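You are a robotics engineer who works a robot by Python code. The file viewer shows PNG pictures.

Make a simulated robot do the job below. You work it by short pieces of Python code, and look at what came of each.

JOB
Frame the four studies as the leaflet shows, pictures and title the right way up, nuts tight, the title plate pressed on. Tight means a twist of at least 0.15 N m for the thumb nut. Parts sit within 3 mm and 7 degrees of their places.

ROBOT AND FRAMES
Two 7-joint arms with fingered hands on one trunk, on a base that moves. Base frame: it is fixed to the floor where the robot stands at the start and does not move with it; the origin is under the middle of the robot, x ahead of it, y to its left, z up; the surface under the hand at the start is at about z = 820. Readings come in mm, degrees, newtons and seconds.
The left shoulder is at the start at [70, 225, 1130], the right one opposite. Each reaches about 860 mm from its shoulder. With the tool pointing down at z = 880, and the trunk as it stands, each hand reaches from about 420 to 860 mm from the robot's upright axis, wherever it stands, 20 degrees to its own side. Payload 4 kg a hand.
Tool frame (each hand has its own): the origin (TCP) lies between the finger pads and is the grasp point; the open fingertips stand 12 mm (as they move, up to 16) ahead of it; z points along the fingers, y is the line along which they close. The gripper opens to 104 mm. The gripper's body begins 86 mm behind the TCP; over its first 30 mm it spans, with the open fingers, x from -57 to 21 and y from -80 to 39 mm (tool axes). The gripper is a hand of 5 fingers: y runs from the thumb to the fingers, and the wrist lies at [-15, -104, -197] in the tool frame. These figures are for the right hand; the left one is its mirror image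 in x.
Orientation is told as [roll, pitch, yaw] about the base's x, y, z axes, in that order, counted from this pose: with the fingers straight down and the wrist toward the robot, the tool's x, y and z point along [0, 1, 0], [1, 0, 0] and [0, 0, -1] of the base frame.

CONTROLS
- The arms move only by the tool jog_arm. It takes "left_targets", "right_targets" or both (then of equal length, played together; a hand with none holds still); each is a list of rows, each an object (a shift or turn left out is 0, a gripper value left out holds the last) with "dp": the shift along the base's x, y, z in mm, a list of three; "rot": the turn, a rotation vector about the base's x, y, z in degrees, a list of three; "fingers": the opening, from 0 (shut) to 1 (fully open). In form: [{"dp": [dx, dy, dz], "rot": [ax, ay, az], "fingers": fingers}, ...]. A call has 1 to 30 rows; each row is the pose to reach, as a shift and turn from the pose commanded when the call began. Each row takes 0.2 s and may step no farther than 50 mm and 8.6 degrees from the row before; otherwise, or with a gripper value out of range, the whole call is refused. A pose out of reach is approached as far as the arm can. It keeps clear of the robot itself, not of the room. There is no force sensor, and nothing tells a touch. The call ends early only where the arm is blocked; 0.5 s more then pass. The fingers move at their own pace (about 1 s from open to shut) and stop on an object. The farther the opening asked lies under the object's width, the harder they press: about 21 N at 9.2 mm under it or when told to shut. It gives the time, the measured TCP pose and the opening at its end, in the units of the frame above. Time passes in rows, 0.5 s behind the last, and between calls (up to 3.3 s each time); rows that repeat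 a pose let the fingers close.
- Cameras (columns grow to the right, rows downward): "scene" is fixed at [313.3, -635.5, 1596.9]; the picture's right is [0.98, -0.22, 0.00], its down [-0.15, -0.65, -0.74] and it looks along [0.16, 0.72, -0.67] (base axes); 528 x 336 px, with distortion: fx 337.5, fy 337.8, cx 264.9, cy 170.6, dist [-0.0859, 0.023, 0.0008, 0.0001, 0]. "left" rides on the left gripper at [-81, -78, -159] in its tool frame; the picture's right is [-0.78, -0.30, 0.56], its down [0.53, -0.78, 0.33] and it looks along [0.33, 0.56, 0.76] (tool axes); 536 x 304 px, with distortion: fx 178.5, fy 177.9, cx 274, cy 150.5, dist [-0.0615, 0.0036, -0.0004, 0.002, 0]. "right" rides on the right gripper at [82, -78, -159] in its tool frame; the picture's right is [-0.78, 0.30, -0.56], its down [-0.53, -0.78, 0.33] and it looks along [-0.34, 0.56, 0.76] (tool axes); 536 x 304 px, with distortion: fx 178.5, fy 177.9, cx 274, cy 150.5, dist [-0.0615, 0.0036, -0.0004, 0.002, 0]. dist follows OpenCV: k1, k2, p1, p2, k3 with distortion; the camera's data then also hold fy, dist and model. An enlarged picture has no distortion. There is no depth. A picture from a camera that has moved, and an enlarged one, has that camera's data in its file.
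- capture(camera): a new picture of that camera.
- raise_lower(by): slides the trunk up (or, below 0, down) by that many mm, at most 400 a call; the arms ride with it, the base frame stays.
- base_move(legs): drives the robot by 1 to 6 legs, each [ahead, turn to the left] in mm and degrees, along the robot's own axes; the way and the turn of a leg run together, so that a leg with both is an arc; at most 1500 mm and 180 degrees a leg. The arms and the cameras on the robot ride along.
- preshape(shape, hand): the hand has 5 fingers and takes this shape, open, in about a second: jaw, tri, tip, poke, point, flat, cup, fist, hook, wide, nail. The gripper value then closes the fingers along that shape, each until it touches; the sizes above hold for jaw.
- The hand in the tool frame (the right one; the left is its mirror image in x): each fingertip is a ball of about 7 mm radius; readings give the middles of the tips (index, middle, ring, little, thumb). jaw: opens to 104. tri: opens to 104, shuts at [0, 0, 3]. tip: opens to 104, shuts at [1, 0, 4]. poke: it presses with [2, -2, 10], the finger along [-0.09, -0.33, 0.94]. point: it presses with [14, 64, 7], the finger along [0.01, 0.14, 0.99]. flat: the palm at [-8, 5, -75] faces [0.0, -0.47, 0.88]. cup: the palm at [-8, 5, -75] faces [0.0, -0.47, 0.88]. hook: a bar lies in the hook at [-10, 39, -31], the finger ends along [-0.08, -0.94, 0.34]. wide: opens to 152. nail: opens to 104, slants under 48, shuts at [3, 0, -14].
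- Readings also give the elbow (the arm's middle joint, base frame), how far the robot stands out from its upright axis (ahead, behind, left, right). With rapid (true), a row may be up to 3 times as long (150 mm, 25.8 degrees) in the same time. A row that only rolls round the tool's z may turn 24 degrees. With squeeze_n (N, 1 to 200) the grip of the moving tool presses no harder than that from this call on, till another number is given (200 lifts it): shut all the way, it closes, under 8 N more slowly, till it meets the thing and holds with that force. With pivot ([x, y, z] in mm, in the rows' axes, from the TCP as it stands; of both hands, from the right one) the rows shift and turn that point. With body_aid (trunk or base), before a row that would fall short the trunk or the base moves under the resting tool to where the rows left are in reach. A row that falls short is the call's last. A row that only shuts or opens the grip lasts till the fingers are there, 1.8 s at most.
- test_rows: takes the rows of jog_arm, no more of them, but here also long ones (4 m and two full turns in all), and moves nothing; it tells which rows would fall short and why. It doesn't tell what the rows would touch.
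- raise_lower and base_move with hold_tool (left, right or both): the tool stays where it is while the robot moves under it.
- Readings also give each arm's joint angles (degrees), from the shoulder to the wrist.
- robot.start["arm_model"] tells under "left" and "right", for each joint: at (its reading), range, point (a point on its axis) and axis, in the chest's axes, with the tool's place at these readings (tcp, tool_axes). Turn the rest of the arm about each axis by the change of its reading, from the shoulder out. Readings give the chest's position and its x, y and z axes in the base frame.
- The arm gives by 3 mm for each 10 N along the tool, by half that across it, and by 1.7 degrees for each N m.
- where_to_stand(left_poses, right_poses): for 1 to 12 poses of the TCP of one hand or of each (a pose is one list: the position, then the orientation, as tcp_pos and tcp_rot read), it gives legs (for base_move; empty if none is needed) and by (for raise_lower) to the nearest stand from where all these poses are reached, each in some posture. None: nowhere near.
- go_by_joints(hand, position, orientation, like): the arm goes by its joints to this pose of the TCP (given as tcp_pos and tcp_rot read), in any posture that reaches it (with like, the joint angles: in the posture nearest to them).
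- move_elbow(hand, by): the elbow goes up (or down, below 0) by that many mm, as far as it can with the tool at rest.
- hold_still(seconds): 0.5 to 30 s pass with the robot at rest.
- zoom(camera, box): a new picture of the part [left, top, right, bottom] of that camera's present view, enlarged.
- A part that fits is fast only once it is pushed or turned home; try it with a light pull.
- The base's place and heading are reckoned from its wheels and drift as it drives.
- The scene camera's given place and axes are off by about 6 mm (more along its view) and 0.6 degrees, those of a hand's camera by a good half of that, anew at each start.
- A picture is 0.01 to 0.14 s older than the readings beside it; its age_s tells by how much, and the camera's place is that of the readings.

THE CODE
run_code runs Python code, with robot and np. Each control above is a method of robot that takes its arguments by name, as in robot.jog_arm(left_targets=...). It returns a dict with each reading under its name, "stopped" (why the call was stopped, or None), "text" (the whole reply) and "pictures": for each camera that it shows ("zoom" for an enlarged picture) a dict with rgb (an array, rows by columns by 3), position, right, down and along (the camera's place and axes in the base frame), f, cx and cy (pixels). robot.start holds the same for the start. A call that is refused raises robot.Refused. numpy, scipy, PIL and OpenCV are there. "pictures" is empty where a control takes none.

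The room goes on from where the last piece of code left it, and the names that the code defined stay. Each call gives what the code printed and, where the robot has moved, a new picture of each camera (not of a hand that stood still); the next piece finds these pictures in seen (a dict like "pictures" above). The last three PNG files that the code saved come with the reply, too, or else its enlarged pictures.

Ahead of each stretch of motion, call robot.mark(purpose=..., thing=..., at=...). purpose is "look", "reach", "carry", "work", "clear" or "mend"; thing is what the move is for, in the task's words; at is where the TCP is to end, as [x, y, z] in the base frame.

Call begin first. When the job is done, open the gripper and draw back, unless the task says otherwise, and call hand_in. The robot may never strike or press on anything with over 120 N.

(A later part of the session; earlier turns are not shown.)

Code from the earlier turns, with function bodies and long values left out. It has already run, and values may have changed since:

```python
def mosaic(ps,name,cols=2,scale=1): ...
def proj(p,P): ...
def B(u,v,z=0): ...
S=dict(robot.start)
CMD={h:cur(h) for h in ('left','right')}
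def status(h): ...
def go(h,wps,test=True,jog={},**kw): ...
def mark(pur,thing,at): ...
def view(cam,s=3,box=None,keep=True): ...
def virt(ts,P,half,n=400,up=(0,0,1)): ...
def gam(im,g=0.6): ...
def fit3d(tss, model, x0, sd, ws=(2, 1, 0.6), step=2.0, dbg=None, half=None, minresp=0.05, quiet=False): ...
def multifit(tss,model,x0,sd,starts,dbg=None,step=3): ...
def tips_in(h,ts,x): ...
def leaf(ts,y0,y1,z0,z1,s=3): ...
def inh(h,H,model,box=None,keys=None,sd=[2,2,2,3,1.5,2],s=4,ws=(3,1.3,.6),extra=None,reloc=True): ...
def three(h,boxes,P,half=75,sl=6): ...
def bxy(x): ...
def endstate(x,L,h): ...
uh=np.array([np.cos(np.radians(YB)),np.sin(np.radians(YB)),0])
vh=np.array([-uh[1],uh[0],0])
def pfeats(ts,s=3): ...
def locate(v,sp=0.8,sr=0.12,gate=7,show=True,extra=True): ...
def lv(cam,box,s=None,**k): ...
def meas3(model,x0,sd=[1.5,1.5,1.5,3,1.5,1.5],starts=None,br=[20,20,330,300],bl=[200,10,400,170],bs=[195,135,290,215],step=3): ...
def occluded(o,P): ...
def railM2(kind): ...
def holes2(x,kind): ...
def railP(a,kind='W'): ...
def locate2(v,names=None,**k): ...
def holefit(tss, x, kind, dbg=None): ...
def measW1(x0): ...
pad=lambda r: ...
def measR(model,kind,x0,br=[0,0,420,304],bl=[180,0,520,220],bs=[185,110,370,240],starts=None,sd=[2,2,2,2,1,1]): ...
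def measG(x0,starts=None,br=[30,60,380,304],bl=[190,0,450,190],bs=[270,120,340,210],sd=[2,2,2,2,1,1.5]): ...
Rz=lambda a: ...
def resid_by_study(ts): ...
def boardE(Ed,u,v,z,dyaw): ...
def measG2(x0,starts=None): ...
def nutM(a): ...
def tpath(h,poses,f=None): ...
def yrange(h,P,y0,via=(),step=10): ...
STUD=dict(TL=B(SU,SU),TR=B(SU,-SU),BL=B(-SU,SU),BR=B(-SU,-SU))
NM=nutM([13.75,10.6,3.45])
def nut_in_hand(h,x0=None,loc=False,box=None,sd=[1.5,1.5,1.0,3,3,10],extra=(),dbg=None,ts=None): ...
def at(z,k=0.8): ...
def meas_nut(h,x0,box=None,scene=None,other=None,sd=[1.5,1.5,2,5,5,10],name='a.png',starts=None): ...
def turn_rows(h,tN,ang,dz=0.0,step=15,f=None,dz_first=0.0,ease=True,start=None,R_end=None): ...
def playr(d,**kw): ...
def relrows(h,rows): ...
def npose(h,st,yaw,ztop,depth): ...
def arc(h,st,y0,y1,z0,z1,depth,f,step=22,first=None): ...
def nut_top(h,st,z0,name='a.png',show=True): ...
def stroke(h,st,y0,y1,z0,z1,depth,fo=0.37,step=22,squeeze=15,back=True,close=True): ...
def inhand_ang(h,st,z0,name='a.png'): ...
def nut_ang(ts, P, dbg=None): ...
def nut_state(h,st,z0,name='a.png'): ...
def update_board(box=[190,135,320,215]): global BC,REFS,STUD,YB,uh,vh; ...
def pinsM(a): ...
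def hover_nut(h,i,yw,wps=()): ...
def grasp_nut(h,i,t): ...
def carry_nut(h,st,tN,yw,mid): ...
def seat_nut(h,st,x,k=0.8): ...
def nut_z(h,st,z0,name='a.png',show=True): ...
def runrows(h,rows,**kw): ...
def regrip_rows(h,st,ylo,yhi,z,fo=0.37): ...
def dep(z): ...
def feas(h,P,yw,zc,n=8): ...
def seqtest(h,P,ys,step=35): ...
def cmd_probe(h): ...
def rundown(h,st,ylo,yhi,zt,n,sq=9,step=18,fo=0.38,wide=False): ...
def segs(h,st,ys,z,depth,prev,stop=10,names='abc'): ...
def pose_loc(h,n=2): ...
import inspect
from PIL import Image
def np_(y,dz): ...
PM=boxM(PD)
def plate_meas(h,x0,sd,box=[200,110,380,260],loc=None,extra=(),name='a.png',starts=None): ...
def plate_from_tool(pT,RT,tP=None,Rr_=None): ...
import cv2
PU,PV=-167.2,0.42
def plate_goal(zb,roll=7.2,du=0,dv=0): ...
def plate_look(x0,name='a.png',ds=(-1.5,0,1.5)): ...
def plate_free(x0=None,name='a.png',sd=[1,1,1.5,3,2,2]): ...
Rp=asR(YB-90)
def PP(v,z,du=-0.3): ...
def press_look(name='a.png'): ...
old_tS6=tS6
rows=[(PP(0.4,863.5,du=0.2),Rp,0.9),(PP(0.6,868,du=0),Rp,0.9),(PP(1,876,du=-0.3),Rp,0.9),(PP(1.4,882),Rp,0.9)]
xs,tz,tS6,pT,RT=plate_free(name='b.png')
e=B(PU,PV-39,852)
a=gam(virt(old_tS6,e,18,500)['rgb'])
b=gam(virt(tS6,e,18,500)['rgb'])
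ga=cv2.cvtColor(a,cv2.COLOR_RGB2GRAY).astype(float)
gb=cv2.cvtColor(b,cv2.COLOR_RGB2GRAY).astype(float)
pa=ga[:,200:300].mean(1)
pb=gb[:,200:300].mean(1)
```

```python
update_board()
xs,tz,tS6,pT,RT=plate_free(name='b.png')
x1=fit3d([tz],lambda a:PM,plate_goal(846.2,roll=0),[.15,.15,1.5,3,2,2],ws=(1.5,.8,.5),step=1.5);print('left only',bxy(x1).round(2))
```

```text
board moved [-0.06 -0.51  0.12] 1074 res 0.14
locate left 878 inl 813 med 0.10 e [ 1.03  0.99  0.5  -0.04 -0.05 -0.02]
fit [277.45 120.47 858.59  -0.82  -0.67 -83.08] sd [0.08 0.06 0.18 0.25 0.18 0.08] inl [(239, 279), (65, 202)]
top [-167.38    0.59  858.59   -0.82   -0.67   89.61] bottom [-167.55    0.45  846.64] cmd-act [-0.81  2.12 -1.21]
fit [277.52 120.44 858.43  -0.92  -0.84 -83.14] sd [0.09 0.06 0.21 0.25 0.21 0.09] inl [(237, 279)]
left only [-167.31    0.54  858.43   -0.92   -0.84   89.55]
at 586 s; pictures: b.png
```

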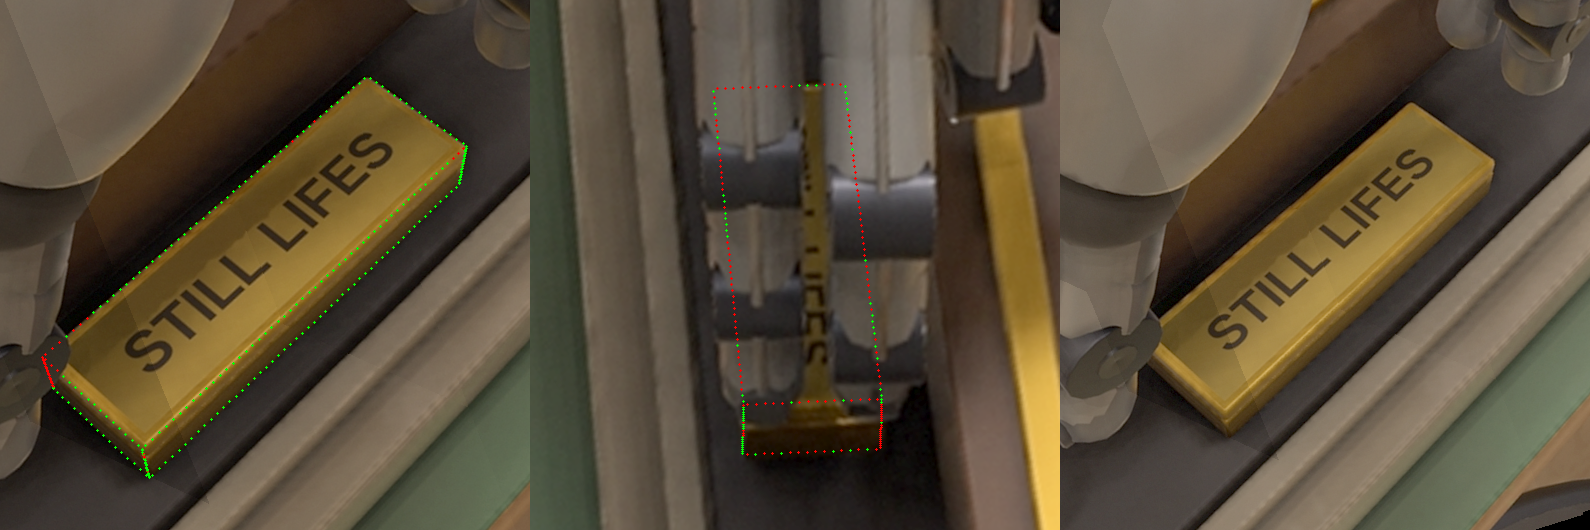

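```python
P0,_=CMD['left'];PL=[430,400,1010]
mark('clear','title plate',PL)
r=go('left',[(P0+[0,0,36],None,0.9),([350,215,955],None,0.9),(PL,-75,0.9)],blend=15,v0=12,vend=10)
update_board()
tF=lv('scene',[178,125,325,235])
vt=virt(tF,B(0,0,872),215,1100)
Image.fromarray(gam(vt['rgb'])).save('a.png')
```

```text
left t 588.2 pos [430.0, 400.4, 1009.9] rot [-0.2, -0.2, -75.1] w 92.4 | cmd [ 430.  400. 1010.] [  0.   0. -75.] | q [85.4, 92.7, -107.3, 105.7, 123.7, -56.0, -79.9] chest 1327.4 stopped None
board moved [ 0.    0.01 -0.01] 1145 res 0.15
at 588 s; pictures: scene, left, a.png
```

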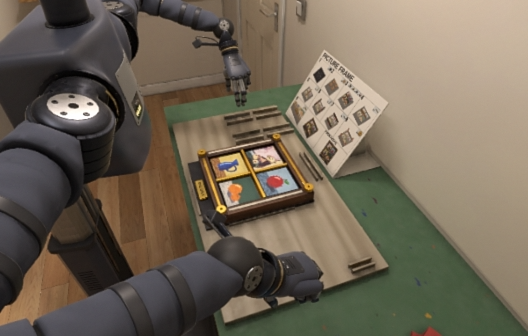

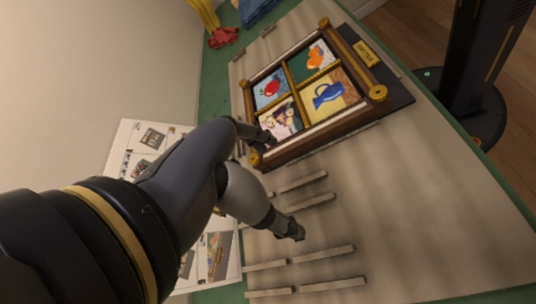

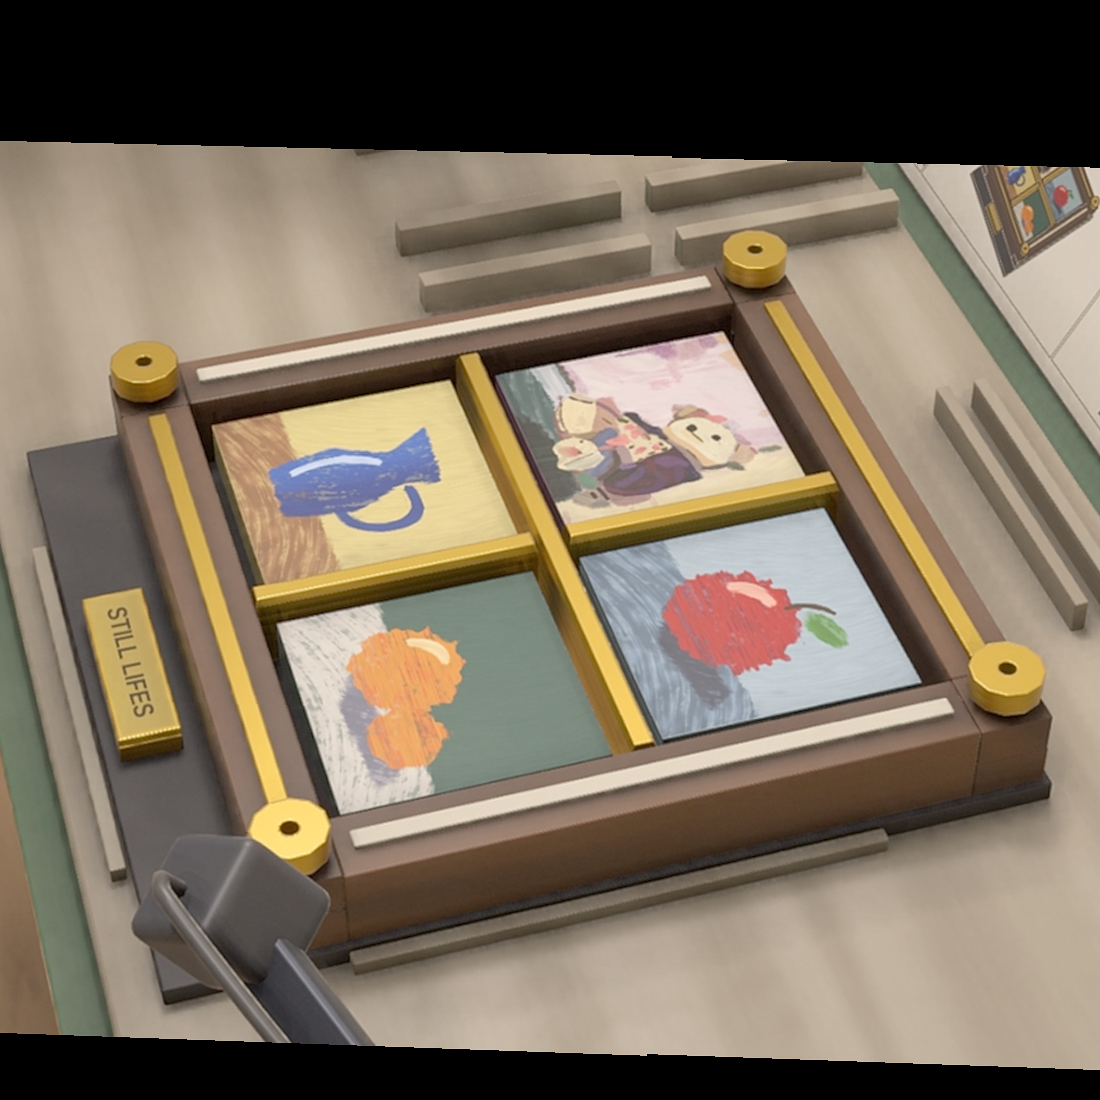

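```python
vL=view('left',6,[235,5,425,180],keep=False);tL=locate(vL)
dbg=[]
for st in ('TL','TR','BL','BR'):
    x=multifit([tF,tL],lambda a:NM,np.r_[STUD[st][:2],894.4,0,0,0],[1,1,1.5,.5,.5,10],[np.array([0,0,0,0,0,a_]) for a_ in(0,10,20)],step=2)
    print(st,bxy(x).round(2))
x=fit3d([tF,tL],lambda a:PM,plate_goal(846.2,roll=0),[1,1,1.5,2,2,2],ws=(1.5,.8,.5),step=1.5,dbg=dbg);print('plate',bxy(x).round(2))
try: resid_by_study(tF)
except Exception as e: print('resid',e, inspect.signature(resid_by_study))
# top view from the scene camera
N=640;s=380/N;gy,gx=np.mgrid[0:N,0:N];U=175-gy*s;V=190-gx*s
Pw=np.array(B(0,0,872))+U[...,None]*uh+V[...,None]*vh
px=proj(vt,Pw.reshape(-1,3))[0].reshape(N,N,2).astype(np.float32)
top=cv2.remap(gam(vt['rgb']),px[...,0],px[...,1],cv2.INTER_LINEAR)
z=robot.zoom(camera='scene',box=[298,128,346,160])['pictures']['zoom']['rgb']
z=cv2.resize(z,(int(z.shape[1]*N/z.shape[0]),N))
Image.fromarray(np.hstack([top,z])).save('a.png');mosaic(dbg,'b.png',2,0.9)
```

```text
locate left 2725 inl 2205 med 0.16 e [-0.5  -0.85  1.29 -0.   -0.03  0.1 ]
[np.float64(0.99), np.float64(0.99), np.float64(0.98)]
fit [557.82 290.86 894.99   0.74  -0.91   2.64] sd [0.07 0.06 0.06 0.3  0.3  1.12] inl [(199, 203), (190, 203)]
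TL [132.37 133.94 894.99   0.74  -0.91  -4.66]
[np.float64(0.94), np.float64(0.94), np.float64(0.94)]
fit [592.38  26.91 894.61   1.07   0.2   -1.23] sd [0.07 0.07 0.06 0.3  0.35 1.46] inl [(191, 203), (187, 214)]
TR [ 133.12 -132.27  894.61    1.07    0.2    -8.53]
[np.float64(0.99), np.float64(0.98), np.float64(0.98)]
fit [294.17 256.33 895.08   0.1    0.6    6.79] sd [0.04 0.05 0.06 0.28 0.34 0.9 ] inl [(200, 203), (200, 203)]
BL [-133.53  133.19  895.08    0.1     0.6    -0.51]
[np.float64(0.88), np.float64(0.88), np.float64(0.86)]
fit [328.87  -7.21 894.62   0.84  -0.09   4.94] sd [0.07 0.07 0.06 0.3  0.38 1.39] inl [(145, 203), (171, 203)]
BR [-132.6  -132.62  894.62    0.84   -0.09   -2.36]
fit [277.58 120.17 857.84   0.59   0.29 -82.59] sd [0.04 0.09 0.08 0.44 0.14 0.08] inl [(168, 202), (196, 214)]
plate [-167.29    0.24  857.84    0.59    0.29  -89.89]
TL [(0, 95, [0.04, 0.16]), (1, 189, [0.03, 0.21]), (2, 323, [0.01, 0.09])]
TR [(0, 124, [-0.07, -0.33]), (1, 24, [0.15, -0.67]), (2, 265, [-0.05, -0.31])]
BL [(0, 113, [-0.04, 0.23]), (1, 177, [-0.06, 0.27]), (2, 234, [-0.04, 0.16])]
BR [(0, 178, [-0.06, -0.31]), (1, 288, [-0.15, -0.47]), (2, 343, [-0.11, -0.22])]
at 588 s; pictures: a.png, b.png
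```

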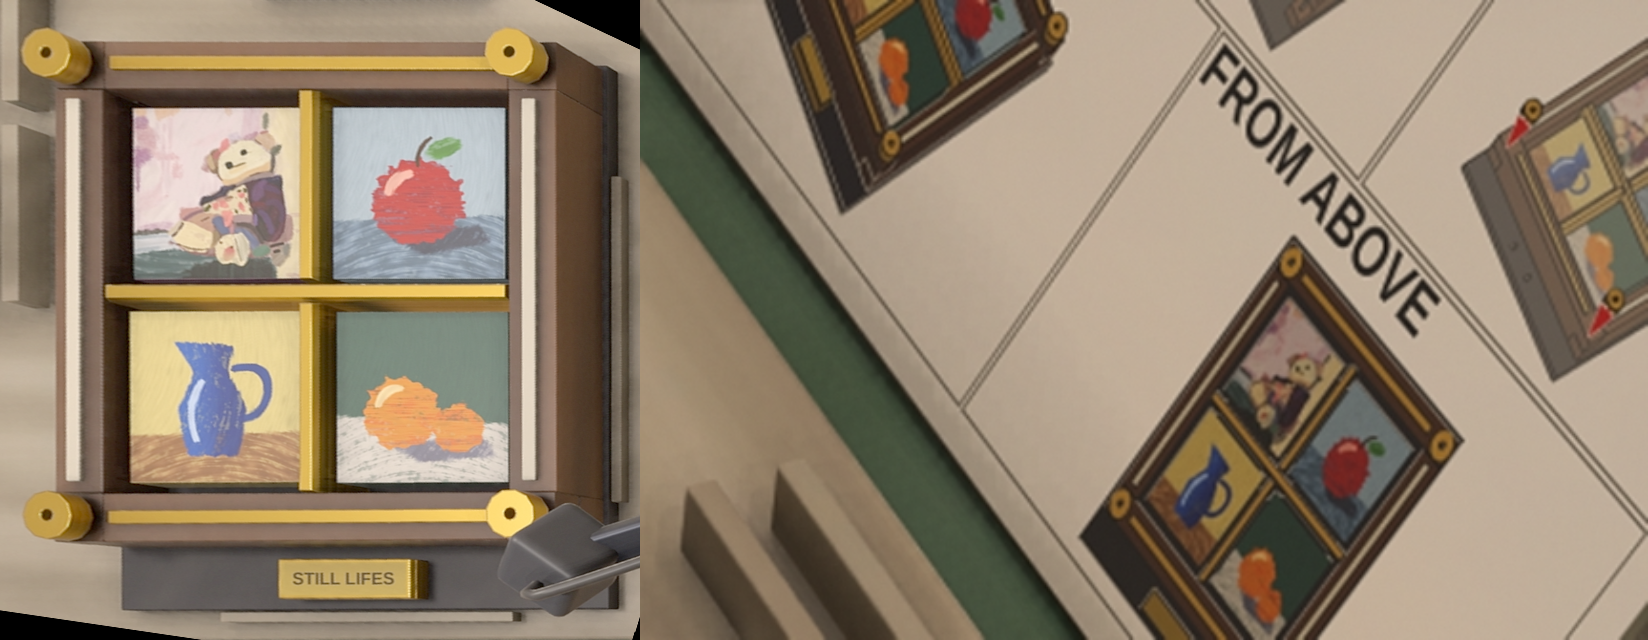

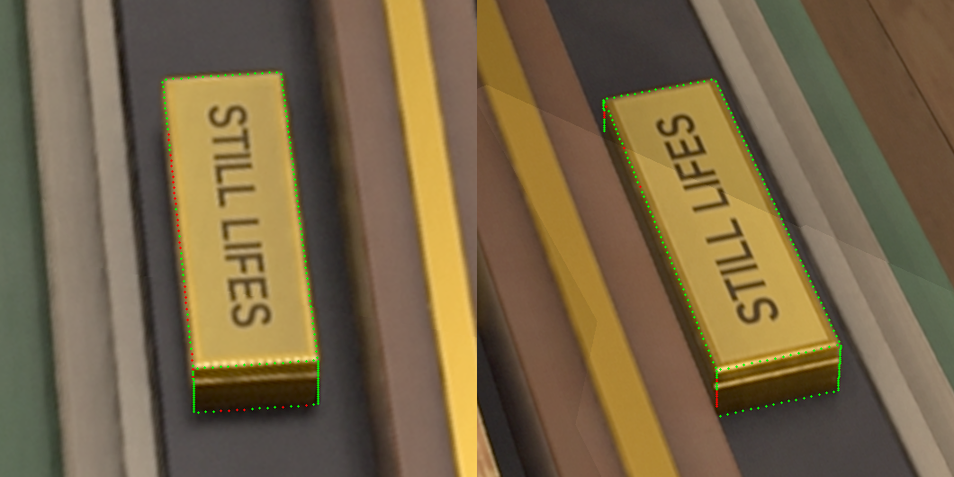

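Request:
hand_in()

```text
Handed in.
```

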